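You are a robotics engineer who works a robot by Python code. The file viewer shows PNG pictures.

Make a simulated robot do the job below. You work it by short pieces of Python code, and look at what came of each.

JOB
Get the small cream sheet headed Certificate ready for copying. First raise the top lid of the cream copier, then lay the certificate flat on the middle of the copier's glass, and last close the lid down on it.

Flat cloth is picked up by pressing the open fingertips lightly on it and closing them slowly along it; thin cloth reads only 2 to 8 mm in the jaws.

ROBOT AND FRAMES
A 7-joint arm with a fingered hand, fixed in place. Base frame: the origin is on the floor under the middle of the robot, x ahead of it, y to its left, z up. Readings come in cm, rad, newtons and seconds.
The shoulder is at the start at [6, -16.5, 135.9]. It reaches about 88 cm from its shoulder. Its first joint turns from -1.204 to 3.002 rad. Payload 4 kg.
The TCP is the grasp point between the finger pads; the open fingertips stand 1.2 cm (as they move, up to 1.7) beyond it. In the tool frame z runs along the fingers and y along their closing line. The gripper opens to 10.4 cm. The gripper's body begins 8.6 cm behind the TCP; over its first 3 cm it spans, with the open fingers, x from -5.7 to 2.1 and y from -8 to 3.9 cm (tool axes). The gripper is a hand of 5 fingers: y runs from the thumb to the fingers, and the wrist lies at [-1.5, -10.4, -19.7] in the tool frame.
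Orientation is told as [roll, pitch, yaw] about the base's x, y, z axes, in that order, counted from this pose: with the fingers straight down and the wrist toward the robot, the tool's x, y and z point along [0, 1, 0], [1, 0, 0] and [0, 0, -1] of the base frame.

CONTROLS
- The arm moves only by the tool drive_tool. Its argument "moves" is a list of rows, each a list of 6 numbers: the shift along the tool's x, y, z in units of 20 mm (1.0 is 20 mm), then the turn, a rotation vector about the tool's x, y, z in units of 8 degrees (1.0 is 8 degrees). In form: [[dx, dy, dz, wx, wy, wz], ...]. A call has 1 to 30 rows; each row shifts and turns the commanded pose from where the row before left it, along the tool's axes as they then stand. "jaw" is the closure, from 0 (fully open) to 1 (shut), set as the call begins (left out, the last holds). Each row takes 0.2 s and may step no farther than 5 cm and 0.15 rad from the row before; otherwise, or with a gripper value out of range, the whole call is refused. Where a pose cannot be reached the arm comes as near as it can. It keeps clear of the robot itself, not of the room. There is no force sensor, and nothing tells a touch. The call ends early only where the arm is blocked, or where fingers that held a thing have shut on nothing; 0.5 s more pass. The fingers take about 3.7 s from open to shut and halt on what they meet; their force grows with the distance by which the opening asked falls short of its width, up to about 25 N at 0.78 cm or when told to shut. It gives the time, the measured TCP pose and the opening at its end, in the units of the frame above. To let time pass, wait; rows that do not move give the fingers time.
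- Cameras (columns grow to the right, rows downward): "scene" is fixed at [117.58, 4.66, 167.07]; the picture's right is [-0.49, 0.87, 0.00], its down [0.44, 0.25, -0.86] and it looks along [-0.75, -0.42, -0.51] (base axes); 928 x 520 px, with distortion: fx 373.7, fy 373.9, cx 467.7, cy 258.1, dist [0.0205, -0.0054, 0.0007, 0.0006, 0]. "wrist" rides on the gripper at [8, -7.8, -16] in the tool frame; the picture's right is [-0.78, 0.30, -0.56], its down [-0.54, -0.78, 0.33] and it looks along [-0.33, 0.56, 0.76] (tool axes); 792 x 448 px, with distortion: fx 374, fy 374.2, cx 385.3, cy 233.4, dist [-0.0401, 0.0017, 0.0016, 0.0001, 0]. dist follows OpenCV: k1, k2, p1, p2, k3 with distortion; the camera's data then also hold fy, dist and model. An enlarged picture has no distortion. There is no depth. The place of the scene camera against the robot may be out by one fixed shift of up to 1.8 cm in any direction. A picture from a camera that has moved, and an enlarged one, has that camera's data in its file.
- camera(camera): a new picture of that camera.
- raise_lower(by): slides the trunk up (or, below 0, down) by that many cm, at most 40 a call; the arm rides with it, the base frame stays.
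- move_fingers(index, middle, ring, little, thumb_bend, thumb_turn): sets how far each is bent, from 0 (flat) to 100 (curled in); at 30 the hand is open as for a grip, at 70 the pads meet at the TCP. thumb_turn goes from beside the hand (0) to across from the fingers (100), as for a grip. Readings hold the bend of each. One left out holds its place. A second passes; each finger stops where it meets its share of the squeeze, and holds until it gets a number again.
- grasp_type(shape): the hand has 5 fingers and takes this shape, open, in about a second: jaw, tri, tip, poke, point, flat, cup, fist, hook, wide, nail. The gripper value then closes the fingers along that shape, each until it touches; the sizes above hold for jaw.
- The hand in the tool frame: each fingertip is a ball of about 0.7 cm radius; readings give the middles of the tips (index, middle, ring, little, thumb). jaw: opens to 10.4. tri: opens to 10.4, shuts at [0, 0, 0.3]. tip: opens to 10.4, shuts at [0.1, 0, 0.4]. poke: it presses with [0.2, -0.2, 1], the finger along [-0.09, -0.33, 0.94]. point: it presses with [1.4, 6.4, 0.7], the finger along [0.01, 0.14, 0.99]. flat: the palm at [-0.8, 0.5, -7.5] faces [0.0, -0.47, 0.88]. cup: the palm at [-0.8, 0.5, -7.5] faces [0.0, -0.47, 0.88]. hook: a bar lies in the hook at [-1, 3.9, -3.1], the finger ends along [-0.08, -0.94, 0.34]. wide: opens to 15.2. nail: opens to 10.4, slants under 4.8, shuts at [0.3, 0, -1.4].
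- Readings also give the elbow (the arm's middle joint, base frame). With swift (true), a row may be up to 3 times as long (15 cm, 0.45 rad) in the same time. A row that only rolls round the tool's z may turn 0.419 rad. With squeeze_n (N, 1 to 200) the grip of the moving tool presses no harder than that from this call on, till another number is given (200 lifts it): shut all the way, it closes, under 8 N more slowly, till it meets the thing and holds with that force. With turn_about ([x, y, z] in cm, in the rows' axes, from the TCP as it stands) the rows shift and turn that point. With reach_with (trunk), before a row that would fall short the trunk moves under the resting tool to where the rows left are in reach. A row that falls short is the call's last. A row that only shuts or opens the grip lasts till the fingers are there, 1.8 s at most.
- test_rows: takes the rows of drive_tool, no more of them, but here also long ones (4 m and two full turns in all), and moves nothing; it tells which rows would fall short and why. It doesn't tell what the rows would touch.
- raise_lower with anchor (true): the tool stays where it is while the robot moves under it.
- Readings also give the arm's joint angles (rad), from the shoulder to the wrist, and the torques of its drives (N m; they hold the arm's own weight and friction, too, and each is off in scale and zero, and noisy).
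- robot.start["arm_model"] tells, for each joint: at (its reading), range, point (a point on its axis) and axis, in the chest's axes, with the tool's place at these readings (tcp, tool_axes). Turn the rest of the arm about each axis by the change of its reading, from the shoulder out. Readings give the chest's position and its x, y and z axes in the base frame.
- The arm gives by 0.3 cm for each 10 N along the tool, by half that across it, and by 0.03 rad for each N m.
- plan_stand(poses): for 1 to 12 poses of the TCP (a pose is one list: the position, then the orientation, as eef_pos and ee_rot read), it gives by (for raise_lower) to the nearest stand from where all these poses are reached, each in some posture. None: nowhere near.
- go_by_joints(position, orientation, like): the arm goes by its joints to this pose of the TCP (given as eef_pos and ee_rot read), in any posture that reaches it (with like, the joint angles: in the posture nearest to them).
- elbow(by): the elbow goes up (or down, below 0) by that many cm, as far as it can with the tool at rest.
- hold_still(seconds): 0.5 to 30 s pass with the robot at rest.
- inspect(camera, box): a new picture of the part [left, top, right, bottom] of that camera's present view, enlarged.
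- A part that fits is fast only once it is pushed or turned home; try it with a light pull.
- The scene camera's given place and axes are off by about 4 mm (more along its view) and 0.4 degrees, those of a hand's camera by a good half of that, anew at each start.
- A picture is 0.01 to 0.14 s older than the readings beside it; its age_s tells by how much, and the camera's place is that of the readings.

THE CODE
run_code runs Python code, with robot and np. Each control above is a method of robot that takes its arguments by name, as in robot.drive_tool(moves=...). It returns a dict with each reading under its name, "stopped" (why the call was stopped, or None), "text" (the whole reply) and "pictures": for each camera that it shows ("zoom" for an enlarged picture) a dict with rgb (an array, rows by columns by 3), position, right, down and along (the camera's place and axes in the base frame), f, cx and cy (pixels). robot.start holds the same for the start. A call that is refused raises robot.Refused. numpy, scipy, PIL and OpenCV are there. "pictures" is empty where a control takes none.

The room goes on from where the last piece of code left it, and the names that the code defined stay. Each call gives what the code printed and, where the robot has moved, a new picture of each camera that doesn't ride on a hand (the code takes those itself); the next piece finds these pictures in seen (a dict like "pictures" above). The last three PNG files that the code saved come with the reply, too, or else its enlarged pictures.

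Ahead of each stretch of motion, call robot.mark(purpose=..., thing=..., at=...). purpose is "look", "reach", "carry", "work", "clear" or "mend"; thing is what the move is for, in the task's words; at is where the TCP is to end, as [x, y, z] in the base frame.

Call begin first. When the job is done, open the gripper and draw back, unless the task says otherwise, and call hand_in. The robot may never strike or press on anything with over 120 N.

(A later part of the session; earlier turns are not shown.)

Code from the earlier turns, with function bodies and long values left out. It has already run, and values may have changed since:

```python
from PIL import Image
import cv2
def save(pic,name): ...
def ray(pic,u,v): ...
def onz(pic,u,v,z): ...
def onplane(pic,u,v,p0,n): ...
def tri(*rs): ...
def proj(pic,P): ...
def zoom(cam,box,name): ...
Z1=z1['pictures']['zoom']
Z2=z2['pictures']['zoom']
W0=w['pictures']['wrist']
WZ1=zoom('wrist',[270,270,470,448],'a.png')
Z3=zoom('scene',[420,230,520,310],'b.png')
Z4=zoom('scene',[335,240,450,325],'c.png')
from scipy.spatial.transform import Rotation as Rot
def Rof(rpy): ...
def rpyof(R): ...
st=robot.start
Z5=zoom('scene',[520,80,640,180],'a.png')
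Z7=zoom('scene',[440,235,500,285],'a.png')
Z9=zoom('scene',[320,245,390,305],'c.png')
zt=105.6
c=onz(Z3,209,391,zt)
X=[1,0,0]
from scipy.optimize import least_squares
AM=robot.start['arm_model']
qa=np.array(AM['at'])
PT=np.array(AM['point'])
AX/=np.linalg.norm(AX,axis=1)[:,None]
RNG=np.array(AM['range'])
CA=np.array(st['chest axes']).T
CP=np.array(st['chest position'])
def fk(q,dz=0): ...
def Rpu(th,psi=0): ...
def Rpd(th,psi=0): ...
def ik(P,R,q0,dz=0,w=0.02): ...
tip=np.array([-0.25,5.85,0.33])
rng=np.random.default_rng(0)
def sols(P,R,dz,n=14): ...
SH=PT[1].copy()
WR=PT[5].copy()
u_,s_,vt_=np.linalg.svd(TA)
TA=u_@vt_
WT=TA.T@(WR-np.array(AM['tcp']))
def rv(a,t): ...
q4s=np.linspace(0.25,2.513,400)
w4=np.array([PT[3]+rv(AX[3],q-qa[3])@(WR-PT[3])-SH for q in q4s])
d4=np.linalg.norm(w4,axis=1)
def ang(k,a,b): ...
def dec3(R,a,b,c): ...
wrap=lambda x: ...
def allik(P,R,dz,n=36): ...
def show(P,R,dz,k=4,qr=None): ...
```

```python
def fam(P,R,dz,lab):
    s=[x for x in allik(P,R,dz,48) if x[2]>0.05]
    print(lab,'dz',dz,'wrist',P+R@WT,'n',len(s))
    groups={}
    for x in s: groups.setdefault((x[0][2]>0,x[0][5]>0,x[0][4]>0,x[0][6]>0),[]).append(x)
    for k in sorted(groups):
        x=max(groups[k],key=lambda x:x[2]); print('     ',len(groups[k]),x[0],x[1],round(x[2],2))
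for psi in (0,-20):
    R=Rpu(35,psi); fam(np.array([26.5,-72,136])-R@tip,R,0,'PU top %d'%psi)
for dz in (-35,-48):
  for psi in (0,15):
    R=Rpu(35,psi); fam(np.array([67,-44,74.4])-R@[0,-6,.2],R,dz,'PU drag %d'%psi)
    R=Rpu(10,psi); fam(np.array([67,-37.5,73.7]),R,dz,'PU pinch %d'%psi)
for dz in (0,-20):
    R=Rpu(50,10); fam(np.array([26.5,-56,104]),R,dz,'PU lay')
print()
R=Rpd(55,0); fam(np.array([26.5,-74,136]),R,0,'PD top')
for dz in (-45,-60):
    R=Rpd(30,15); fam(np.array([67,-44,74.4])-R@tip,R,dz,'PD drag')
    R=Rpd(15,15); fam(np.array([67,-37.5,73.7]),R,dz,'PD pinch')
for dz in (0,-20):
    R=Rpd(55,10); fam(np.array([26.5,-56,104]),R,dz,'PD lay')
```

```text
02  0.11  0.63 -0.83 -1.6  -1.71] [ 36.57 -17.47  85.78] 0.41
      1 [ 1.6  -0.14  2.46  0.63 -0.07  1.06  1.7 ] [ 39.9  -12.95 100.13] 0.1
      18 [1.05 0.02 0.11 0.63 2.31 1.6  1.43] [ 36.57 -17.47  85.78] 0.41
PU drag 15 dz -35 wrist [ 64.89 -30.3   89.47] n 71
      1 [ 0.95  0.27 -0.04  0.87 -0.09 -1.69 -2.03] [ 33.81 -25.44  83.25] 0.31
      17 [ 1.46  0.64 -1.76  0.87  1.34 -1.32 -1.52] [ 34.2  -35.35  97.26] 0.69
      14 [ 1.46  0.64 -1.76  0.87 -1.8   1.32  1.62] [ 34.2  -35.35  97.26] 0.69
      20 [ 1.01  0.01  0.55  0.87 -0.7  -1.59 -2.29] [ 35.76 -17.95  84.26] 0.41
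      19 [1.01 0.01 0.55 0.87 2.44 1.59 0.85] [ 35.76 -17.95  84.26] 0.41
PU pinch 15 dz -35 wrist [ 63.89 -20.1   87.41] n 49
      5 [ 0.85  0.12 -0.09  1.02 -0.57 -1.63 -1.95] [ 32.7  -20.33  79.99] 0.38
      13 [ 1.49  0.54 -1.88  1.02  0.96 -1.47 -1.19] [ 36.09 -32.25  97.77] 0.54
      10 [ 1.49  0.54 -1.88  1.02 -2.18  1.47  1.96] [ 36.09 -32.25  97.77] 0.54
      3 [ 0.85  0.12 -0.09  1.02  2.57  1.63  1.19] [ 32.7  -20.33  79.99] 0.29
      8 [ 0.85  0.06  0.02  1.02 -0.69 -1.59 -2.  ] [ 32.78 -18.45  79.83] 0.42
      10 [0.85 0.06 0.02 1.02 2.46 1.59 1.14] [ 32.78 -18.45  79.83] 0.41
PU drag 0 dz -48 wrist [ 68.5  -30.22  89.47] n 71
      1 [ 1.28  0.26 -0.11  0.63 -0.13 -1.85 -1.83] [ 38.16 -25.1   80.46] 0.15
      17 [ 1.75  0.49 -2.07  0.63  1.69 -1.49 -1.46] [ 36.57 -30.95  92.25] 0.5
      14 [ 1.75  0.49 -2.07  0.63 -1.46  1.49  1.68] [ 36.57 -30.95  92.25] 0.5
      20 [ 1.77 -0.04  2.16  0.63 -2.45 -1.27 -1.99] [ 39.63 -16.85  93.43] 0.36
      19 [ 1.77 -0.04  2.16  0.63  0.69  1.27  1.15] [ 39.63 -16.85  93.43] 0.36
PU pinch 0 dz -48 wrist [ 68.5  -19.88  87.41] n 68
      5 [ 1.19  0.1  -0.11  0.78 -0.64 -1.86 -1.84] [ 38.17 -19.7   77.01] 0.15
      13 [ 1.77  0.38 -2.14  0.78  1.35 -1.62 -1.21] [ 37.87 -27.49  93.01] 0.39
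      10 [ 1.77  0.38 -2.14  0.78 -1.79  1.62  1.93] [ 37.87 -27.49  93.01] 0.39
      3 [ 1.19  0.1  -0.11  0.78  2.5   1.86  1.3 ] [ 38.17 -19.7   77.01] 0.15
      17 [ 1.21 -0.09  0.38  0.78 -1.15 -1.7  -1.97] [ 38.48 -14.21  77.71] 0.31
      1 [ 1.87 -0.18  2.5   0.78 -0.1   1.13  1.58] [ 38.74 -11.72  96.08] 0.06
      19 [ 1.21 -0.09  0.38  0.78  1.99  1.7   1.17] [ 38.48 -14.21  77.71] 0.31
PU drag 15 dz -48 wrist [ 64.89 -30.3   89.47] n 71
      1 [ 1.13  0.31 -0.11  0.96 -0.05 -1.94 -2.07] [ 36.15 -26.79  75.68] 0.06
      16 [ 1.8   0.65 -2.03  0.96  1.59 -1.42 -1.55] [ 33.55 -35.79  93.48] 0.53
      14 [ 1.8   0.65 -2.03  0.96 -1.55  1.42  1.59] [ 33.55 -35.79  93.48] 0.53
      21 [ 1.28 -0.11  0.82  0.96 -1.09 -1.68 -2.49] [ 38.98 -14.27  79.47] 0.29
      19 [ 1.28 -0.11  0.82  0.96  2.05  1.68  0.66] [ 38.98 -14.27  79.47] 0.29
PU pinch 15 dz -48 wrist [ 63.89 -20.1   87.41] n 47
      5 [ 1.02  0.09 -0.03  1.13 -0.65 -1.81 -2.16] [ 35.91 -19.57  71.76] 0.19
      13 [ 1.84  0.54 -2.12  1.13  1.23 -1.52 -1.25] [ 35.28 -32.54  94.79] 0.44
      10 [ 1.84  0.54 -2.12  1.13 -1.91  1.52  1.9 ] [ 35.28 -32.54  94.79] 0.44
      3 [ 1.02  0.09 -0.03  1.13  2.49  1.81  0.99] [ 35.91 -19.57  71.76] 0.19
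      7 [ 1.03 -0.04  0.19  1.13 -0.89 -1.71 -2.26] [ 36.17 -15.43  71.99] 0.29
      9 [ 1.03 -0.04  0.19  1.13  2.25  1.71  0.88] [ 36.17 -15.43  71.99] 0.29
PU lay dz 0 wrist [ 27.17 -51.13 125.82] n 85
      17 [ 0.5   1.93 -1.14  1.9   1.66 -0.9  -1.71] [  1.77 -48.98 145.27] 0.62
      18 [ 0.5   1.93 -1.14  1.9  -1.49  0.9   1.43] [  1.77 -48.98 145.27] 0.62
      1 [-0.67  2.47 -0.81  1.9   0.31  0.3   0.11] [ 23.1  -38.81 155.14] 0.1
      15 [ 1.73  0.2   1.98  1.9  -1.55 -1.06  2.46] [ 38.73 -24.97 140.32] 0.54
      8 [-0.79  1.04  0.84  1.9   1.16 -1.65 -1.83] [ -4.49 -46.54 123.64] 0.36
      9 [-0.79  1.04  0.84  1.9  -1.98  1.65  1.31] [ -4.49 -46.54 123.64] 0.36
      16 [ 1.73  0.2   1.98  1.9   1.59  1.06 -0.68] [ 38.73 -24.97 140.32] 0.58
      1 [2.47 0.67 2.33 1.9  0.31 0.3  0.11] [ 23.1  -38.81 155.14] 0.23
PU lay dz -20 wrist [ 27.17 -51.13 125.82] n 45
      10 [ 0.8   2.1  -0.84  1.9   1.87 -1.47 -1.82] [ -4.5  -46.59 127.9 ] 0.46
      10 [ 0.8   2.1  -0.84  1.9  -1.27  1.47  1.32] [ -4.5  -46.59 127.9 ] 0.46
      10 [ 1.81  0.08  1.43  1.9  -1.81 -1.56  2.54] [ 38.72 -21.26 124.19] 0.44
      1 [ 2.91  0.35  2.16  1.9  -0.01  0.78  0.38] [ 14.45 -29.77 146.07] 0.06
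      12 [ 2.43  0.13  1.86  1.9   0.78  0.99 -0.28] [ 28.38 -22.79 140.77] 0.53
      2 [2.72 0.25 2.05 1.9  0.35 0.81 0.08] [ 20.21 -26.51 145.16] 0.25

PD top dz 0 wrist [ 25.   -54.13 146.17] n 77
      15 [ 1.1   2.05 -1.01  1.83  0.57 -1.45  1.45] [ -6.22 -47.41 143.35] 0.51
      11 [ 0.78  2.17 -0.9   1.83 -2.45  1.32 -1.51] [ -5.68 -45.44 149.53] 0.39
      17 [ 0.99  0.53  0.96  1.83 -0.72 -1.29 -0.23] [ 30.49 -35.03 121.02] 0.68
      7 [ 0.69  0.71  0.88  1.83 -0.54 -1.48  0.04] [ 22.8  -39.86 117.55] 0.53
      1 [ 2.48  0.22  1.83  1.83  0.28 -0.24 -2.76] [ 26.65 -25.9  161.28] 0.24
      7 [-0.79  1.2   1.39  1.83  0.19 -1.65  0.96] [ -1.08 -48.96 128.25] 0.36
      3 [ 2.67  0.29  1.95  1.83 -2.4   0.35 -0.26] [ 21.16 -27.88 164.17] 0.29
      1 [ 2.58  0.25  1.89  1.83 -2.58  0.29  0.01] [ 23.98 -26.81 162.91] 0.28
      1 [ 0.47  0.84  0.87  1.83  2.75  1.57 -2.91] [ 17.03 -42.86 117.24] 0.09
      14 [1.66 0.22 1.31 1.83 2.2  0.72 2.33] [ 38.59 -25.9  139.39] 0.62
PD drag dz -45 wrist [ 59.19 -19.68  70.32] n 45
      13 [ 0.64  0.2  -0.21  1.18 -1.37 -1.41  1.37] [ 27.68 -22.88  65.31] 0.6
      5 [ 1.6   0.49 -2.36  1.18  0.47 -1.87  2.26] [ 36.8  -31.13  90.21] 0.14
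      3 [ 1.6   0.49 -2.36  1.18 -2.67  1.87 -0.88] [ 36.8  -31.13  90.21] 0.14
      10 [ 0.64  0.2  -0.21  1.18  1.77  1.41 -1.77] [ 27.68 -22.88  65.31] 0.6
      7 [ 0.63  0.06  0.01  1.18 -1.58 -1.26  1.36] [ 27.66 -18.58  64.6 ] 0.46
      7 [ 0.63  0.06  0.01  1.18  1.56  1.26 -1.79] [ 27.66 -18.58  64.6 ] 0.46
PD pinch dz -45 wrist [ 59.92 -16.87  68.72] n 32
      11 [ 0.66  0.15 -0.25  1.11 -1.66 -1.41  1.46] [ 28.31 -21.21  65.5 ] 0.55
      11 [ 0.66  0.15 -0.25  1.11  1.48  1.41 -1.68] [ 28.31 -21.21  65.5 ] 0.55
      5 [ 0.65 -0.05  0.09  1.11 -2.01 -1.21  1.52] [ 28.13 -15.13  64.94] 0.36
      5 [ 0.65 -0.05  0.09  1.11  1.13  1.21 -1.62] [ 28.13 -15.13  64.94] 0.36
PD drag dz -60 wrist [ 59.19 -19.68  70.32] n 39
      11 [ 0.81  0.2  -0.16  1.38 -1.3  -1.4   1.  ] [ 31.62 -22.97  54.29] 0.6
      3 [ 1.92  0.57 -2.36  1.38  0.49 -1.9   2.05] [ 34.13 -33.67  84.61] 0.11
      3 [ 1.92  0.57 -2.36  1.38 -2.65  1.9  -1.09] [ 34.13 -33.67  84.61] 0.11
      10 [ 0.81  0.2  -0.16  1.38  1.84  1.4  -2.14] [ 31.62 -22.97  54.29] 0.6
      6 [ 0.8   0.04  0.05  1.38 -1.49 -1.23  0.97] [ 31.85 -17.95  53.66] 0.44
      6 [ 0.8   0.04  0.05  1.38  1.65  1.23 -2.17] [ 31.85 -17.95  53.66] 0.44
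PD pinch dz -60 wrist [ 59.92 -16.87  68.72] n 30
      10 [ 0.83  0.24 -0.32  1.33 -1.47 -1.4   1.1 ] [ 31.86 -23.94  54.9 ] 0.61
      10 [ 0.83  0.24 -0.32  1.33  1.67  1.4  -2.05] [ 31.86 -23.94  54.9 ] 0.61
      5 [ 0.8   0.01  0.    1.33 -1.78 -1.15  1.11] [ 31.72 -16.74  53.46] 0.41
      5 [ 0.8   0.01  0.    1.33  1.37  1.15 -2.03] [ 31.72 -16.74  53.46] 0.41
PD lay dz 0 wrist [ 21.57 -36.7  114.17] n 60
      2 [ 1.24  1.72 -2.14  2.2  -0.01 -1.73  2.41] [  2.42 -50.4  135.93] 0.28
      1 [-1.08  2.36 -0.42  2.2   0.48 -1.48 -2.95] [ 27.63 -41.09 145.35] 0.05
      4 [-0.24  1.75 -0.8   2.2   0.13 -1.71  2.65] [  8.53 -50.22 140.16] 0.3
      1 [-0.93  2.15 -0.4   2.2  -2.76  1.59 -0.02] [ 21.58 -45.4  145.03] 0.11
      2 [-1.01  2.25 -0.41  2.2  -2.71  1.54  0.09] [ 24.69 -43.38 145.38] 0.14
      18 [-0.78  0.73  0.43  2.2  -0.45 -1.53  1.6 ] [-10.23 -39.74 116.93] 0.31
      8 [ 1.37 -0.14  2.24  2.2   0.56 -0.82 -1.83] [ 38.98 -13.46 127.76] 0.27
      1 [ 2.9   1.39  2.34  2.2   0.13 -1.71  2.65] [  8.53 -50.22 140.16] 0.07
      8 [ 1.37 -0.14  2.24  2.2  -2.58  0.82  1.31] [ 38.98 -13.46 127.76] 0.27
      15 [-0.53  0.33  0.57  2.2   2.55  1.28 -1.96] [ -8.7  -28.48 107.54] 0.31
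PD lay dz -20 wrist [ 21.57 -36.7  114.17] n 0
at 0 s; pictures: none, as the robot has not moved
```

```python
def track(q,poses,dz,pr=True):
    out=[]
    for i,(P,R) in enumerate(poses):
        d=dz[i] if hasattr(dz,'__len__') else dz
        q,e=ik(P,R,q,d,w=0.05); out.append(q)
        if pr: print('   ',q,'elb',fk(q,d)[2][3],'wr',fk(q,d)[2][5],'err',round(e,2))
    return out
for th,psi in ((20,0),(25,0),(25,-10),(25,-20),(30,0)):
  for back in (0,5):
    R=Rpu(th,psi); P=np.array([26.5,-45.7+back,104.3+0.5*back])-R@tip
    s=[x for x in allik(P,R,5,720) if x[0][2]<0 and x[0][5]<0 and x[0][0]>0.8]
    b=max(s,key=lambda x:x[2]) if s else None
    print(th,psi,back,len(s),b)
R=Rpu(25,-8); P=np.array([26.5,-41,107])-R@tip
for qq in ([1.8,1.7,-2.3,2.3,0.74,-1.6,-0.78],[1.8,1.7,-2.3,2.3,-2.4,1.6,2.36]):
    q1,e=ik(P,R,np.array(qq),5); print(q1,e)
    a=fk(qa,5)[0]
    for t in np.linspace(0,1,9):
        p_,r_,pts=fk(qa+(q1-qa)*t,5); d=(P-a)/np.linalg.norm(P-a); s=np.clip((p_-a)@d,0,np.linalg.norm(P-a))
        print('  ',p_,round(np.linalg.norm(p_-a-s*d),1),'cam',p_+r_@[8,-7.8,-16])
print(robot.test_rows(moves=[[0,0,3,0,0,0]])['text'])
```

```text
20 0 0 17 (array([ 0.86,  1.64, -1.45,  2.31,  0.78, -1.54, -0.71]), array([  5.88, -50.58, 141.29]), np.float64(0.2079454103792906))
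20 0 5 3 (array([ 1.85,  1.55, -2.36,  2.42,  0.85, -1.71, -0.6 ]), array([  8.45, -50.49, 140.05]), np.float64(0.09113799766467423))
25 0 0 33 (array([ 0.85,  1.7 , -1.41,  2.28,  0.87, -1.43, -0.78]), array([  4.48, -50.51, 142.61]), np.float64(0.22867207073198026))
25 0 5 13 (array([ 0.85,  1.63, -1.32,  2.41,  0.92, -1.61, -0.68]), array([  6.41, -50.58, 141.17]), np.float64(0.10508087514729958))
25 -10 0 21 (array([ 0.84,  1.65, -1.36,  2.23,  0.95, -1.5 , -0.66]), array([  5.66, -50.57, 141.72]), np.float64(0.2840811683098501))
25 -10 5 3 (array([ 1.19,  1.58, -1.62,  2.35,  1.  , -1.68, -0.56]), array([  7.46, -50.55, 140.17]), np.float64(0.16331381395873956))
25 -20 0 12 (array([ 0.89,  1.62, -1.37,  2.17,  1.03, -1.57, -0.55]), array([  6.59, -50.58, 140.89]), np.float64(0.3456460715935852))
25 -20 5 4 (array([ 1.77,  1.55, -2.18,  2.29,  1.09, -1.71, -0.42]), array([  8.6 , -50.48, 140.19]), np.float64(0.22571277410751645))
30 0 0 53 (array([ 0.81,  1.75, -1.35,  2.25,  0.97, -1.32, -0.86]), array([  3.38, -50.34, 143.98]), np.float64(0.25885148023896365))
30 0 5 32 (array([ 0.81,  1.69, -1.26,  2.38,  1.01, -1.5 , -0.75]), array([  4.85, -50.51, 142.8 ]), np.float64(0.12852957974189483))
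[ 1.85  1.61 -2.26  2.36  0.98 -1.69 -0.61] 8.51010704278554e-06
   [ 43.58 -11.11 154.45] 0.0 cam [ 35.75  -3.09 170.42]
   [ 42.13  -3.78 150.69] 8.4 cam [ 38.09  -4.89 169.75]
   [ 41.1    1.17 152.27] 12.7 cam [ 42.32  -9.61 168.49]
   [ 44.74   0.89 156.35] 12.2 cam [ 47.4  -16.97 163.76]
   [ 52.78  -6.06 156.7 ] 10.7 cam [ 50.04 -25.23 154.31]
   [ 59.57 -18.16 148.69] 18.1 cam [ 47.2  -31.81 142.24]
   [ 57.97 -31.1  133.69] 23.0 cam [ 38.89 -34.71 131.82]
   [ 45.25 -40.11 118.97] 16.2 cam [ 28.34 -33.85 126.44]
   [ 25.95 -43.12 112.44] 0.0 cam [ 19.59 -30.91 126.27]
[ 1.85  1.61 -2.26  2.36 -2.17  1.69  2.53] 8.5013528475011e-06
   [ 43.58 -11.11 154.45] 0.0 cam [ 35.75  -3.09 170.42]
   [ 47.35 -14.5  149.51] 5.5 cam [ 44.05  -8.12 167.65]
   [ 50.37 -19.13 144.25] 10.6 cam [ 49.14 -16.14 163.49]
   [ 51.73 -24.82 138.69] 14.4 cam [ 49.76 -24.94 158.1 ]
   [ 50.72 -30.92 132.96] 16.2 cam [ 46.12 -32.25 151.87]
   [ 47.16 -36.5  127.27] 15.6 cam [ 39.55 -36.53 145.24]
   [ 41.36 -40.72 121.84] 12.4 cam [ 31.88 -37.29 138.55]
   [ 34.   -42.99 116.85] 7.0 cam [ 24.84 -35.02 132.12]
   [ 25.95 -43.12 112.44] 0.0 cam [ 19.59 -30.91 126.27]
every row is in reach
fingertips at the last pose, as now bent (base frame): [[49.5, -10.7, 143.1], [49.6, -12.4, 143.0], [49.6, -14.1, 143.4], [49.4, -15.6, 145.3], [37.8, -11.3, 143.2]]
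at 0 s; pictures: scene
```

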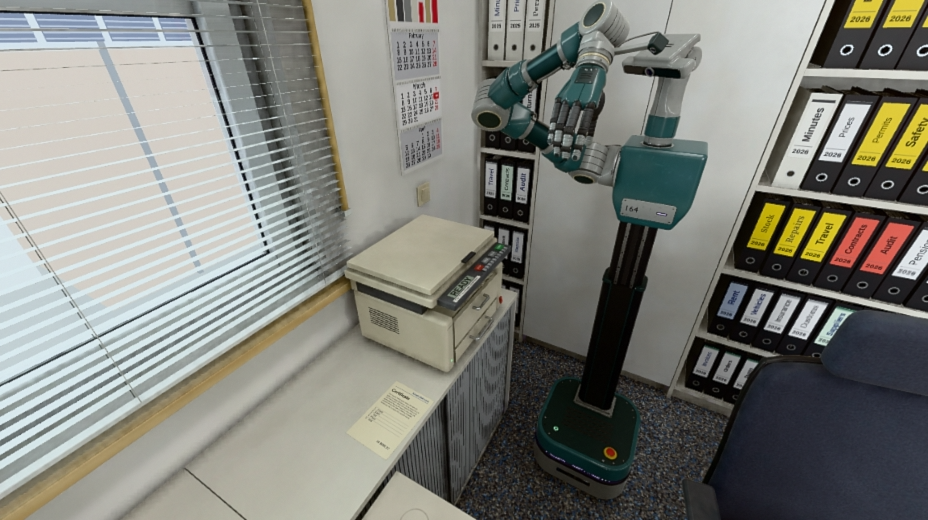

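```python
R=Rpu(28,-5); P=np.array([27.5,-40.5,112.5])-R@tip
cands=[x for x in allik(P,R,5,720) if x[0][2]<0 and x[0][5]<0 and x[0][0]>0.3]
for x in cands[::max(1,len(cands)//8)]: print(x)
q1=min(cands,key=lambda x:abs(x[0][0]-1.5))[0]; print(q1)
a=fk(qa,5)[0]
for t in np.linspace(0,1,9):
    p_,r_,pts=fk(qa+(q1-qa)*t,5); d=(P-a)/np.linalg.norm(P-a); s=np.clip((p_-a)@d,0,np.linalg.norm(P-a))
    print('  ',p_,round(np.linalg.norm(p_-a-s*d),1),'elb',pts[3])
H=np.array([26.5,-78.6,104.0])
def lidpt(r,h,phi):
    f=np.radians(phi); return H+np.array([0,r*np.cos(f)-h*np.sin(f),r*np.sin(f)+h*np.cos(f)])
poses=[(np.array([26.5,-43,105.5])-Rpu(22,0)@tip,Rpu(22,0))]
for ph in range(0,91,10):
    Rr=Rpu(22+ph*0.15,0); poses.append((lidpt(32.9,0.6,ph)-Rr@tip,Rr))
track(q1,poses,5);
```

```text
(array([ 0.32,  1.74, -0.59,  2.4 ,  1.21, -1.61, -0.68]), array([  6.14, -50.22, 145.84]), np.float64(0.11753398620695377))
(array([ 0.44,  1.72, -0.69,  2.4 ,  1.19, -1.64, -0.7 ]), array([  5.87, -50.35, 144.84]), np.float64(0.11753398620695377))
(array([ 0.6 ,  1.69, -0.83,  2.4 ,  1.18, -1.67, -0.71]), array([  5.62, -50.45, 143.83]), np.float64(0.11753398620695377))
(array([ 0.82,  1.68, -1.04,  2.4 ,  1.17, -1.7 , -0.72]), array([  5.38, -50.52, 142.81]), np.float64(0.11753398620695377))
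(array([ 1.12,  1.66, -1.33,  2.4 ,  1.16, -1.73, -0.74]), array([  5.16, -50.56, 141.79]), np.float64(0.11753398620695377))
(array([ 1.47,  1.66, -1.66,  2.4 ,  1.15, -1.76, -0.75]), array([  4.96, -50.57, 140.77]), np.float64(0.11753398620695377))
(array([ 1.8 ,  1.67, -1.97,  2.4 ,  1.13, -1.79, -0.76]), array([  4.78, -50.55, 139.74]), np.float64(0.11753398620695377))
(array([ 2.06,  1.68, -2.21,  2.4 ,  1.12, -1.82, -0.78]), array([  4.61, -50.49, 138.71]), np.float64(0.11753398620695377))
(array([ 2.25,  1.71, -2.39,  2.4 ,  1.1 , -1.85, -0.79]), array([  4.46, -50.41, 137.68]), np.float64(0.11753398620695377))
(array([ 2.39,  1.73, -2.51,  2.4 ,  1.09, -1.88, -0.81]), array([  4.34, -50.29, 136.65]), np.float64(0.05512483271390378))
[ 1.47  1.66 -1.66  2.4   1.15 -1.76 -0.75]
   [ 43.58 -11.11 154.45] 0.0 elb [ 25.38 -38.96 157.64]
   [ 41.19  -3.1  151.61] 8.8 elb [ 24.83 -41.64 154.1 ]
   [ 39.19   1.72 155.07] 13.6 elb [ 23.55 -44.02 150.72]
   [ 42.4    0.53 160.98] 13.4 elb [ 21.57 -46.06 147.64]
   [ 50.62  -7.18 162.29] 11.2 elb [ 18.99 -47.75 144.99]
   [ 58.02 -19.15 154.32] 16.5 elb [ 15.9  -49.06 142.91]
   [ 57.28 -31.21 139.03] 21.6 elb [ 12.43 -49.97 141.48]
   [ 45.51 -39.57 124.16] 15.3 elb [  8.73 -50.48 140.75]
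   [ 27.02 -42.91 117.82] 0.0 elb [  4.95 -50.57 140.78]
    [ 1.31  1.63 -1.83  2.36  0.83 -1.61 -0.7 ] elb [  5.95 -50.58 140.33] wr [ 27.75 -30.5  128.11] err 0.0
    [ 1.3   1.67 -1.84  2.3   0.8  -1.53 -0.77] elb [  4.43 -50.55 140.74] wr [ 27.75 -33.2  127.21] err 0.0
    [ 1.39  1.77 -1.71  2.35  0.95 -1.63 -0.93] elb [  1.12 -50.23 141.48] wr [ 27.75 -34.4  133.24] err 0.0
    [ 1.48  1.85 -1.56  2.33  1.1  -1.72 -1.1 ] elb [ -1.37 -49.77 141.56] wr [ 27.75 -36.59 139.05] err 0.0
    [ 1.55  1.89 -1.42  2.25  1.21 -1.82 -1.28] elb [ -2.62 -49.47 141.3 ] wr [ 27.75 -39.72 144.49] err 0.0
    [ 1.6   1.89 -1.31  2.12  1.27 -1.91 -1.45] elb [ -2.67 -49.46 141.08] wr [ 27.75 -43.72 149.4 ] err 0.0
    [ 1.63  1.85 -1.21  1.94  1.27 -1.97 -1.64] elb [ -1.72 -49.7  141.08] wr [ 27.75 -48.47 153.64] err 0.0
    [ 1.48  1.82 -1.01  1.72  1.25 -1.98 -1.82] elb [ -0.51 -49.92 142.47] wr [ 27.75 -53.86 157.08] err 0.0
    [ 1.33  1.75 -0.8   1.46  1.18 -1.98 -2.02] elb [  1.84 -50.24 143.33] wr [ 27.75 -59.75 159.64] err 0.0
    [ 0.84  1.64 -0.2   1.14  1.   -1.98 -2.27] elb [  5.93 -50.48 143.56] wr [ 27.75 -65.96 161.22] err 0.0
    [-0.06  1.88  0.19  0.69  1.47 -1.66 -2.44] elb [  8.59 -48.77 151.53] wr [ 27.75 -72.33 161.81] err 0.0
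at 0 s; pictures: none, as the robot has not moved
```

```python
robot.mark(purpose='reach',thing='top lid of the cream copier',at=[round(float(x),1) for x in P])
r=robot.raise_lower(by=5); print(r['text'])
try:
    r=robot.go_by_joints(position=[float(x) for x in P],orientation=[float(x) for x in rpyof(R)],like=[float(x) for x in q1]); print(r['text'])
    W1=robot.camera(camera='wrist')['pictures']['wrist']; save(W1,'a.png'); r1=r
except robot.Refused as e: print('refused',e)
```

```text
clock: 1.3
eef_pos: [43.87, -11.42, 154.36]
ee_rot: [0.003, 0.003, 0.001]
finger_gap: 10.36
shape: jaw
bend: [30.0, 30.0, 30.0, 30.0, 30.0, 97.0]
fingertips: [[0.59, 5.75, 0.28], [-1.03, 5.92, 0.35], [-2.8, 5.89, -0.01], [-4.31, 5.69, -1.89], [-0.01, -5.93, 0.2]]
joint angles: [2.265, 0.775, -1.321, 1.843, -1.459, 1.834, -2.054]
joint torques: [9.99, -4.2, 7.54, -5.08, -0.39, -0.36, -0.08]
elbow: [25.45, -38.59, 157.87]
trunk travel left (down, up): [-90.4, 0.6]
chest position: [0.25, -0.45, 141.04]
chest axes: [[1.0, 0.0, -0.0021], [0.0, 1.0, 0.0027], [0.0021, -0.0027, 1.0]]
clock: 7.1
eef_pos: [27.03, -42.91, 117.81]
ee_rot: [0.007, 1.08, 1.493]
finger_gap: 10.36
shape: jaw
bend: [30.0, 30.0, 30.0, 30.0, 30.0, 97.0]
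fingertips: [[0.59, 5.75, 0.28], [-1.03, 5.92, 0.35], [-2.8, 5.89, -0.01], [-4.31, 5.69, -1.89], [-0.01, -5.93, 0.2]]
joint angles: [1.436, 1.649, -1.62, 2.403, 1.154, -1.772, -0.733]
joint torques: [3.87, 3.25, 8.07, -0.3, -0.07, -0.55, -0.19]
elbow: [5.52, -50.36, 140.82]
trunk travel left (down, up): [-90.4, 0.6]
chest position: [0.11, -0.51, 140.98]
chest axes: [[1.0, 0.0, -0.0008], [0.0, 1.0, 0.0037], [0.0008, -0.0037, 1.0]]
at 7 s; pictures: scene, a.png
```

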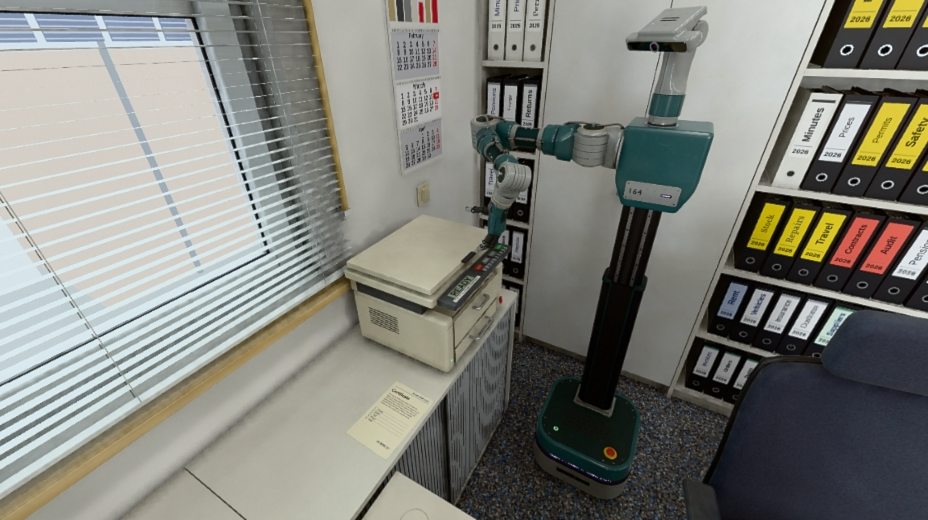

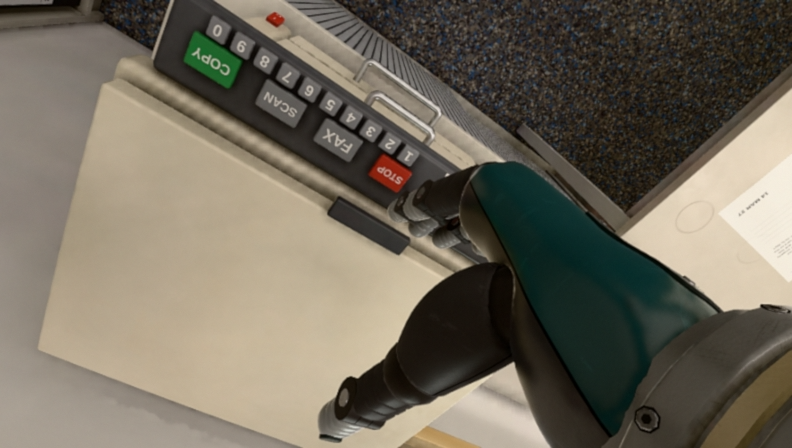

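```python
WZ2=zoom('wrist',[300,140,480,270],'a.png')
def tipsw(r):
    R=Rof(r['ee_rot']); return [np.array(r['eef_pos'])+R@np.array(t) for t in r['fingertips']]
def overlay(pic,pts,name,col=(255,0,0)):
    im=pic['rgb'].copy()
    for q in pts:
        uv=proj(pic,q); cv2.circle(im,tuple(int(round(x)) for x in uv),2,col,-1)
    Image.fromarray(im).save(name)
overlay(WZ2,tipsw(r1),'a.png')
Z10=zoom('scene',[450,190,530,275],'b.png'); overlay(Z10,tipsw(r1),'b.png')
print([proj(Z10,q) for q in tipsw(r1)],Z10['f'])
WZ3=zoom('wrist',[20,0,420,370],'c.png')
```

```text
[array([431.9 , 320.37]), array([414.98, 336.51]), array([401.08, 349.05]), array([411.89, 351.26]), array([335.8 , 110.18])] 2281.0
at 7 s; pictures: a.png, b.png, c.png
```

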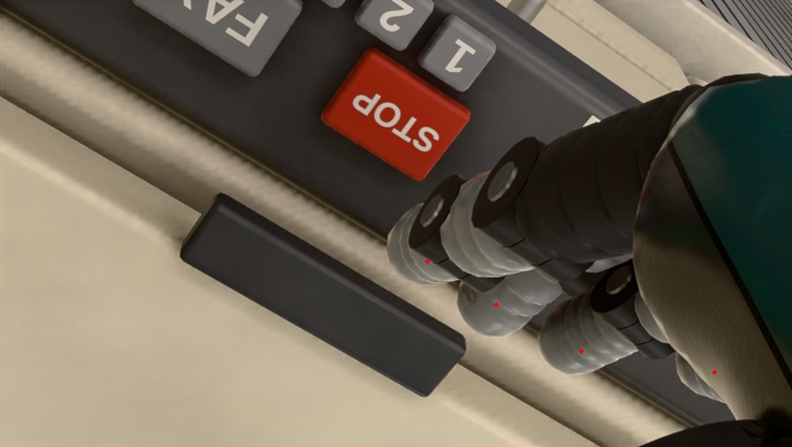

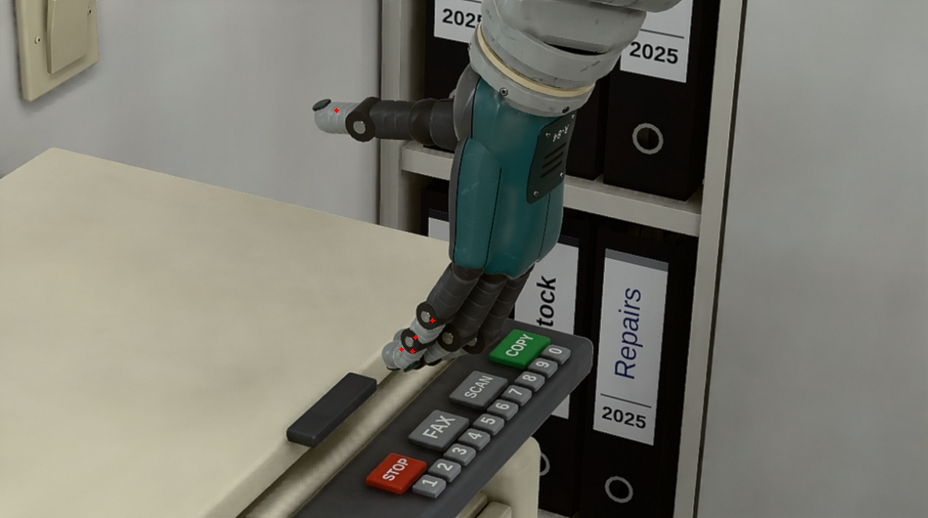

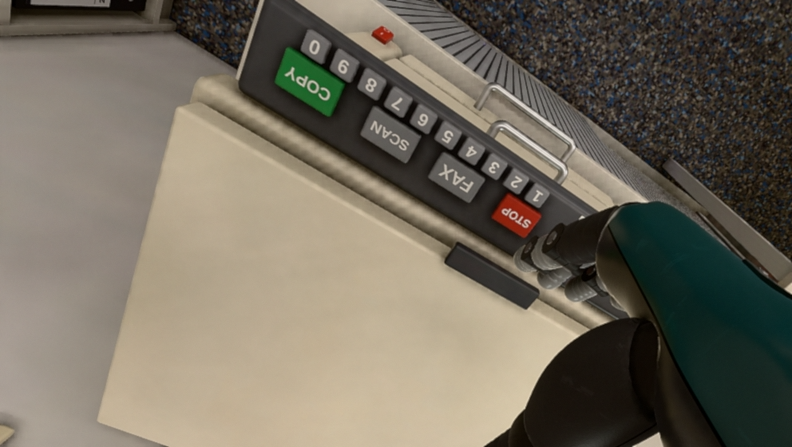

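```python
obs={
 't1':[(Z7,370,266),(WZ2,428,396)],'t2':[(Z7,416,277),(WZ2,466,352)],'t3':[(Z7,524,180),(WZ2,219,201)],'t4':[(Z7,478,167),(WZ2,181,258)],
 'lid_bk':[(Z10,53,147),(WZ3,97,421)],'lid_fr':[(Z3,621,11),(WZ3,177,109)],'stop':[(Z7,557,335),(WZ2,396,117)],'copy':[(Z7,767,123),(WZ3,308,83)],
 'BR':[(Z2,404.5,432.5),(WZ1,357.5,57)],'BL':[(Z2,229.5,315),(WZ1,453.5,121)],'TR':[(Z2,612,179),(WZ1,280,228)],'led':[(Z2,687,3),(WZ1,262,363)],
 'lid_n':[(Z4,694,304),(WZ1,487,362)],'desk':[(Z2,450,479),(WZ1,326,49)],'price':[(W0,315,231),(W1,719,214)],'ring':[(W0,320,245),(W1,696,217)],
 'sw':[(Z3,663,450),(WZ3,383,35)]}
t0=tipsw(st); t1=tipsw(r1)
known=[(t0[0],Z5,443,397),(t0[1],Z5,392,397),(t0[2],Z5,347,378),(t0[3],Z5,313,312),(t0[4],Z5,511,319),(t1[4],Z10,330,117),(t1[2],Z10,395,356),(t1[1],WZ2,493,303),(t1[2],WZ2,573,343)]
def isscene(pic): return abs(pic['position'][0]-117.58)<0.01
def corr(pic,x=None):
    x=CAL if x is None else x
    q=dict(pic); M=np.array([pic['right'],pic['down'],pic['along']]).T
    if isscene(pic): q['position']=pic['position']+x[:3]; M=Rot.from_rotvec(x[3:6]).as_matrix()@M
    else: q['position']=pic['position']+M@x[6:9]; M=M@Rot.from_rotvec(x[9:12]).as_matrix()
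    q['right'],q['down'],q['along']=M.T; return q
def BA():
    names=list(obs)
    x0=np.r_[np.zeros(12),np.concatenate([tri(*[ray(*o) for o in obs[n]])[0] for n in names])]
    def f(x):
        res=[x[:3]/0.9,x[3:6]/0.005,x[6:9]/0.2,x[9:12]/0.003]
        for i,n in enumerate(names):
            for pic,u,v in obs[n]:
                res.append((proj(corr(pic,x),x[12+3*i:15+3*i])-[u,v])/max(1,pic['f']*0.0015))
        for Pk,pic,u,v in known: res.append((proj(corr(pic,x),Pk)-[u,v])/(pic['f']*0.12/np.linalg.norm(Pk-pic['position'])))
        return np.concatenate(res)
    s=least_squares(f,x0,x_scale='jac'); sd=np.sqrt(np.diag(np.linalg.inv(s.jac.T@s.jac)))
    print('cost',s.cost,s.x[:3],np.degrees(s.x[3:6]),s.x[6:9],np.degrees(s.x[9:12]))
    for i,n in enumerate(names): print(n,s.x[12+3*i:15+3*i],sd[12+3*i:15+3*i])
    return s.x[:12]
CAL=BA()
```

```text
cost 7.5278670918394 [-0.09  0.31  0.74] [-0.01 -0.2  -0.09] [ 0.08  0.13 -0.05] [-0.01 -0.01 -0.18]
t1 [ 30.9  -45.97 106.98] [0.1  0.12 0.19]
t2 [ 30.88 -44.4  107.06] [0.1  0.11 0.19]
t3 [ 24.09 -44.3  107.  ] [0.09 0.13 0.22]
t4 [ 24.1  -45.99 107.04] [0.09 0.14 0.22]
lid_bk [  6.6  -77.79 106.44] [0.22 0.43 0.28]
lid_fr [  6.77 -46.11 106.54] [0.27 0.23 0.37]
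stop [ 26.98 -41.6  103.71] [0.1  0.11 0.22]
copy [ 11.58 -41.61 103.73] [0.18 0.15 0.33]
BR [ 78.76 -40.81  74.44] [0.2  0.3  0.43]
BL [ 78.12 -55.43  74.31] [0.19 0.36 0.43]
TR [ 58.13 -39.82  74.7 ] [0.18 0.28 0.42]
led [ 45.8  -41.22  79.45] [0.19 0.27 0.4 ]
lid_n [ 48.48 -45.53 106.8 ] [0.15 0.23 0.25]
desk [ 78.69 -37.78  72.12] [0.2  0.3  0.45]
price [ 90.54 -23.56  71.83] [0.73 0.19 0.82]
ring [ 87.42 -26.6   71.84] [0.71 0.19 0.83]
sw [  9.4  -40.87  79.49] [0.21 0.17 0.42]
at 7 s; pictures: none, as the robot has not moved
```

```python
R1=Rof(r1['ee_rot']); P1=np.array(r1['eef_pos'])
def totool(pic,u,v,x,P_=P1,R_=R1): return R_.T@(onplane(corr(pic),u,v,P_+R_[:,0]*x,R_[:,0])-P_)
for x in (1.6,2.0): print('index PIP',totool(WZ2,503,181,x),'DIP',totool(WZ2,432,211,x))
print('ring PIP',totool(Z10,448,338,-3.8),'little PIP',totool(Z10,427,317,-5.3),'little DIP',totool(Z10,409,341,-5.2))
print('thumb IP',totool(Z10,358,127,-1.0),'thumb tip',totool(Z10,330,117,0),'thumb MP',totool(Z10,420,122,0),totool(Z10,465,122,0))
c=corr(Z3)
print('lid corner',onz(c,209,391,106.7)); cx_=onz(c,209,391,106.7)[0]
print('lid bot',onplane(c,207,424,[cx_,0,0],[1,0,0]))
print('tab bottom',onplane(corr(Z7),417,295,[30.95,0,0],[1,0,0]))
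print('scanner far corner',tri(ray(c,634,58),ray(corr(WZ3),198,80)))
cur={'P':P.copy(),'R':R.copy()}
def mkrows(way,P0=None,R0_=None,step=4.0,astep=0.13):
    Pc=(cur['P'] if P0 is None else P0).copy(); Rc=(cur['R'] if R0_ is None else R0_).copy(); rows=[]
    for wp in way:
        Pn,Rn=np.array(wp[0],float),wp[1]; s_=wp[2] if len(wp)>2 else step
        w_=Rot.from_matrix(Rc.T@Rn).as_rotvec()
        n=max(1,int(np.ceil(max(np.linalg.norm(Pn-Pc)/s_,np.linalg.norm(w_)/astep)-1e-6)))
        d=(Pn-Pc)/n
        for i in range(n):
            rows.append([float(v) for v in np.r_[Rc.T@d/2,np.degrees(w_/n)/8]]); Rc=Rc@Rot.from_rotvec(w_/n).as_matrix()
        Pc=Pn
    return rows,Pc,Rc
def brief(r):
    print('stopped',r['stopped'],'| t',r['clock'],'pos',r['eef_pos'],'rot',r['ee_rot'],'gap',r['finger_gap'],'bend',r['bend'])
    print('  q',r['joint angles'],'tau',r['joint torques'],'elbow',r['elbow'],'chest',r['chest position'])
    print('  tips',[t for t in tipsw(r)])
def go(way,step=4.0,astep=0.13,**kw):
    rows,Pn,Rn=mkrows(way,step=step,astep=astep)
    r=robot.drive_tool(moves=rows,**kw); brief(r)
    e=np.array(r['eef_pos'])-Pn; ea=Rot.from_matrix(Rof(r['ee_rot'])@Rn.T).as_rotvec()
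    print('  rows',len(rows),'err',e,np.degrees(ea))
    if r['stopped']: print(r['text']); cur['P']=np.array(r['eef_pos']); cur['R']=Rof(r['ee_rot'])
    else: cur['P'],cur['R']=Pn,Rn
    return r
def test(way,step=4.0,astep=0.13):
    rows,_,_=mkrows(way,step=step,astep=astep); print(len(rows),robot.test_rows(moves=rows)['text'])
def attip(p,R,t=tip): return np.array(p,float)-R@np.array(t)
tip3=np.array([-1.05,5.88,0.33])
H=np.array([27.5,-77.6,105.0])
way=[(attip([27.5,-42.8,106.6],Rpu(26),tip3),Rpu(26)),(attip([27.5,-45.1,105.3],Rpu(24),tip3),Rpu(24))]
for ph in range(0,81,10):
    Rr=Rpu(24-ph*0.15,0); way.append((attip(lidpt(32.5,0.7,ph),Rr,tip3),Rr))
test(way,step=8)
```

```text
index PIP [ 1.6   4.42 -3.66] DIP [ 1.6   4.9  -1.71]
index PIP [ 2.    3.66 -4.43] DIP [ 2.   4.1 -2.6]
ring PIP [-3.8   5.4  -4.49] little PIP [-5.3   3.74 -5.05] little DIP [-5.2   4.71 -3.36]
thumb IP [-1.   -5.14 -2.15] thumb tip [-0.   -5.88  0.07] thumb MP [-0.   -4.3  -4.98] [-0.   -3.66 -7.47]
lid corner [ 48.4  -45.65 106.7 ]
lid bot [ 48.4  -45.87 104.86]
tab bottom [ 30.95 -44.37 106.5 ]
scanner far corner (array([  5.74, -45.53, 103.18]), [0.06263113644863977, 0.06263113644860338])
11 every row is in reach
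fingertips at the last pose, as now bent (base frame): [[25.8, -72.6, 137.2], [27.5, -72.7, 137.1], [29.2, -72.3, 137.2], [30.7, -70.5, 137.8], [26.4, -75.0, 148.7]]
at 7 s; pictures: scene
```

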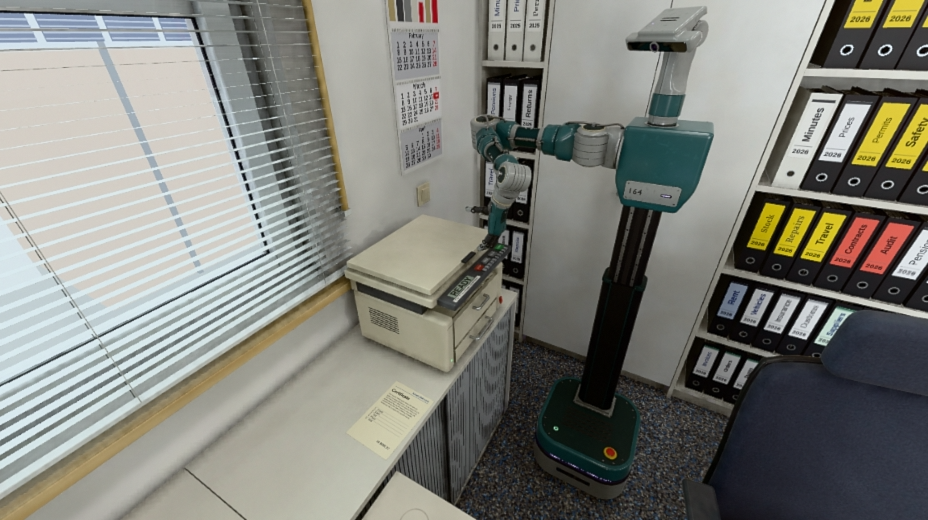

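```python
Ra=Rpu(20)
way=[(attip([27.5,-42.6,106.6],Rpu(21),tip3),Rpu(21),2.0),(attip([27.5,-43.3,105.5],Ra,tip3),Ra,1.4),(attip([27.5,-45.05,105.3],Ra,tip3),Ra,0.9)]
t=robot.test_rows(moves=mkrows(way)[0])['text']; print(t)
if t.startswith('every'):
    robot.mark(purpose='reach',thing='tab of the copier lid',at=[round(float(x),1) for x in way[-1][0]])
    r=go(way)
    Z11=zoom('scene',[440,225,510,285],'a.png'); WZ4=zoom('wrist',[300,120,520,300],'b.png')
```

```text
every row is in reach
fingertips at the last pose, as now bent (base frame): [[25.9, -45.1, 105.4], [27.6, -45.1, 105.3], [29.3, -44.8, 105.4], [30.8, -43.0, 106.2], [26.5, -49.0, 116.4]]
stopped None | t 8.9 pos [26.63, -46.55, 110.99] rot [0.005, 1.22, 1.572] gap 10.39 bend [29.0, 30.0, 30.0, 30.0, 30.0, 97.0]
  q [1.232, 1.627, -1.765, 2.335, 0.799, -1.611, -0.716] tau [2.93, 7.1, 7.54, 0.61, -0.57, -1.03, -0.21] elbow [5.98, -50.44, 140.63] chest [0.11, -0.49, 140.98]
  tips [array([ 26.  , -44.61, 105.24]), array([ 27.66, -44.85, 105.31]), array([ 29.43, -44.53, 105.46]), array([ 30.94, -42.83, 106.29]), array([ 26.64, -48.78, 116.49])]
  rows 6 err [0.18 0.2  0.05] [ 0.1  0.1 -0.2]
at 9 s; pictures: scene, a.png, b.png
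```

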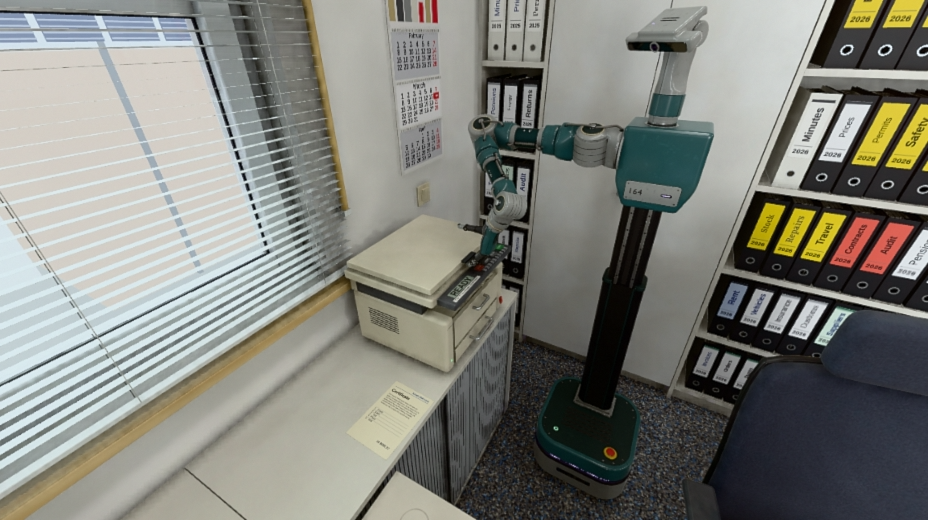

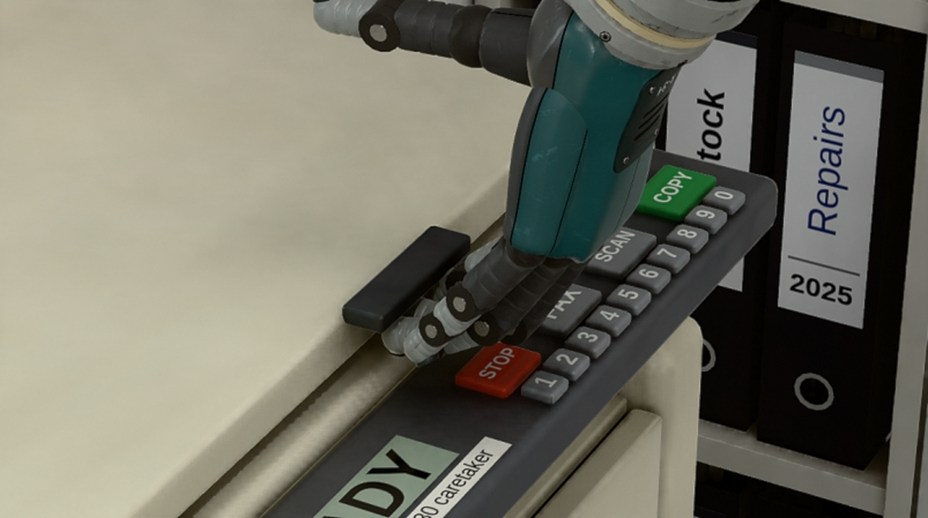

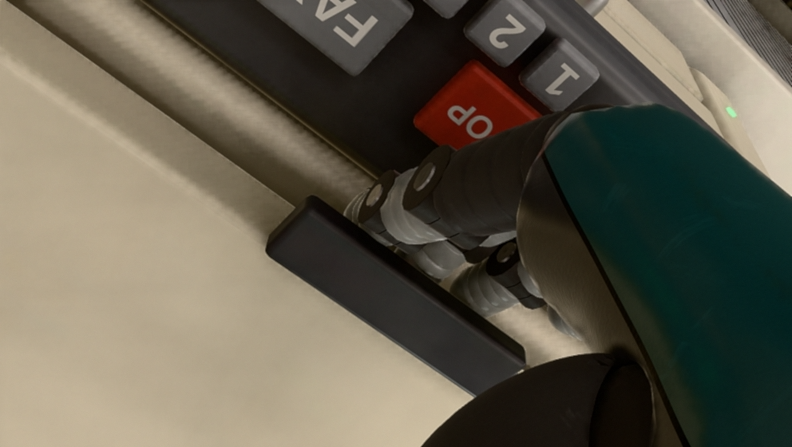

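```python
print(r['fingertips']); r2=r
obs['t3']+= [(WZ4,310,203)]; obs['t4']+=[(WZ4,267,250)]; obs['t2']+=[(WZ4,525,358)]; obs['led']+=[(WZ4,731,112)]
obs['faxc']=[(WZ2,258,76),(WZ4,357,75),(Z7,578,273)]
known.append((tipsw(r2)[2],Z11,399,337))
CAL=BA()
overlay(corr(Z11),tipsw(r2),'a.png')
W2=robot.camera(camera='wrist')['pictures']['wrist']; save(W2,'b.png')
c=corr(Z9)
for n,a in [('lid back top',(391,143)),('lid back bot',(397,186))]: print(n,onplane(c,*a,[48.5,0,0],[1,0,0]))
print(onplane(c,374,222,[49.4,0,0],[1,0,0]))
```

```text
[[0.63, 6.07, 0.16], [-1.03, 5.92, 0.35], [-2.8, 5.89, -0.01], [-4.31, 5.69, -1.89], [-0.01, -5.93, 0.2]]
cost 18.418700794164874 [0.3  0.38 0.81] [ 0.02 -0.16 -0.11] [-0.02  0.21 -0.29] [ 0.1   0.04 -0.12]
t1 [ 30.91 -46.1  106.89] [0.1  0.11 0.18]
t2 [ 30.93 -44.54 106.71] [0.1  0.09 0.14]
t3 [ 24.01 -44.48 106.72] [0.09 0.11 0.17]
t4 [ 24.03 -46.17 106.79] [0.08 0.12 0.17]
lid_bk [  6.34 -78.12 106.34] [0.2  0.4  0.26]
lid_fr [  6.4  -46.32 106.27] [0.25 0.22 0.36]
stop [ 26.94 -41.68 103.56] [0.09 0.1  0.21]
copy [ 11.33 -41.72 103.48] [0.17 0.14 0.31]
BR [ 78.94 -40.83  74.21] [0.17 0.22 0.34]
BL [ 78.3  -55.51  74.07] [0.16 0.25 0.35]
TR [ 58.22 -39.84  74.43] [0.15 0.2  0.33]
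led [ 45.77 -41.36  78.97] [0.11 0.1  0.21]
lid_n [ 48.47 -45.64 106.57] [0.11 0.17 0.21]
desk [ 78.88 -37.78  71.89] [0.17 0.21 0.35]
price [ 90.61 -23.43  71.94] [0.62 0.18 0.67]
ring [ 87.49 -26.48  71.93] [0.6  0.17 0.68]
sw [  9.17 -40.86  79.18] [0.19 0.16 0.39]
faxc [ 23.59 -42.64 103.59] [0.09 0.1  0.2 ]
lid back top [ 48.5  -77.57 106.61]
lid back bot [ 48.5  -77.69 104.72]
[ 49.4  -78.23 103.48]
at 9 s; pictures: a.png, b.png
```

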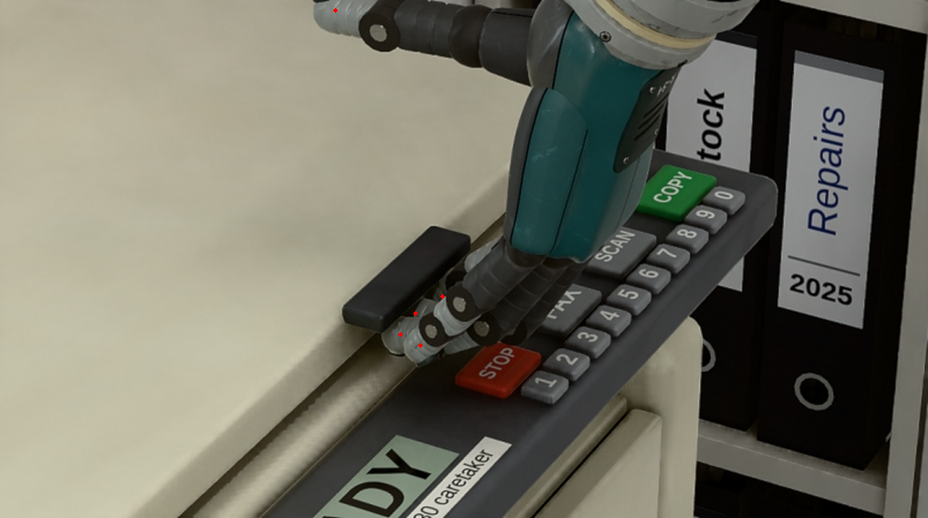

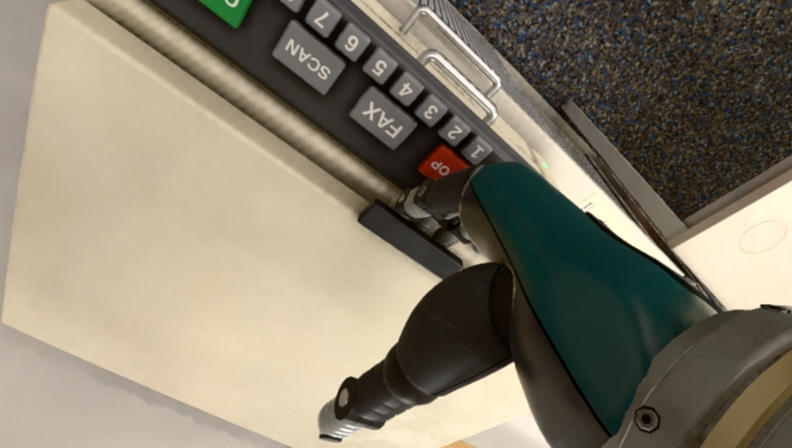

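```python
H=np.array([27.5,-77.7,104.6])
way=[(attip([27.5,-45.3,105.2],Rpu(19),tip3),Rpu(19),1.0)]
for ph in (2,5,9,13,17,20):
    Rr=Rpu(19-ph*0.15); way.append((attip(lidpt(32.35,0.8,ph),Rr,tip3),Rr))
robot.mark(purpose='work',thing='top lid of the cream copier',at=[round(float(x),1) for x in attip(lidpt(32.35,0.8,80),Rpu(12),tip3)])
r=go(way); r3=r; print(r['fingertips'])
Z12=zoom('scene',[330,160,540,320],'a.png'); WZ5=zoom('wrist',[300,120,520,300],'b.png');Z13=zoom('scene',[430,195,510,255],'c.png')
```

```text
stopped None | t 10.9 pos [26.62, -48.14, 122.1] rot [0.009, 1.268, 1.59] gap 10.09 bend [32.0, 30.0, 31.0, 30.0, 30.0, 97.0]
  q [1.363, 1.763, -1.503, 2.417, 0.995, -1.829, -0.956] tau [2.28, 10.14, 9.31, -5.0, -2.15, -2.43, -0.51] elbow [1.65, -50.27, 141.82] chest [0.0, -0.07, 140.91]
  tips [array([ 25.93, -46.78, 116.6 ]), array([ 27.65, -46.69, 116.38]), array([ 29.45, -46.37, 116.56]), array([ 30.88, -44.59, 117.22]), array([ 26.66, -50.13, 127.75])]
  rows 7 err [ 0.17  0.74 -0.06] [1.35 0.16 0.61]
[[0.66, 5.66, 0.34], [-1.06, 5.89, 0.33], [-2.86, 5.8, -0.01], [-4.31, 5.69, -1.89], [0.0, -5.99, 0.21]]
at 11 s; pictures: scene, a.png, b.png, c.png
```

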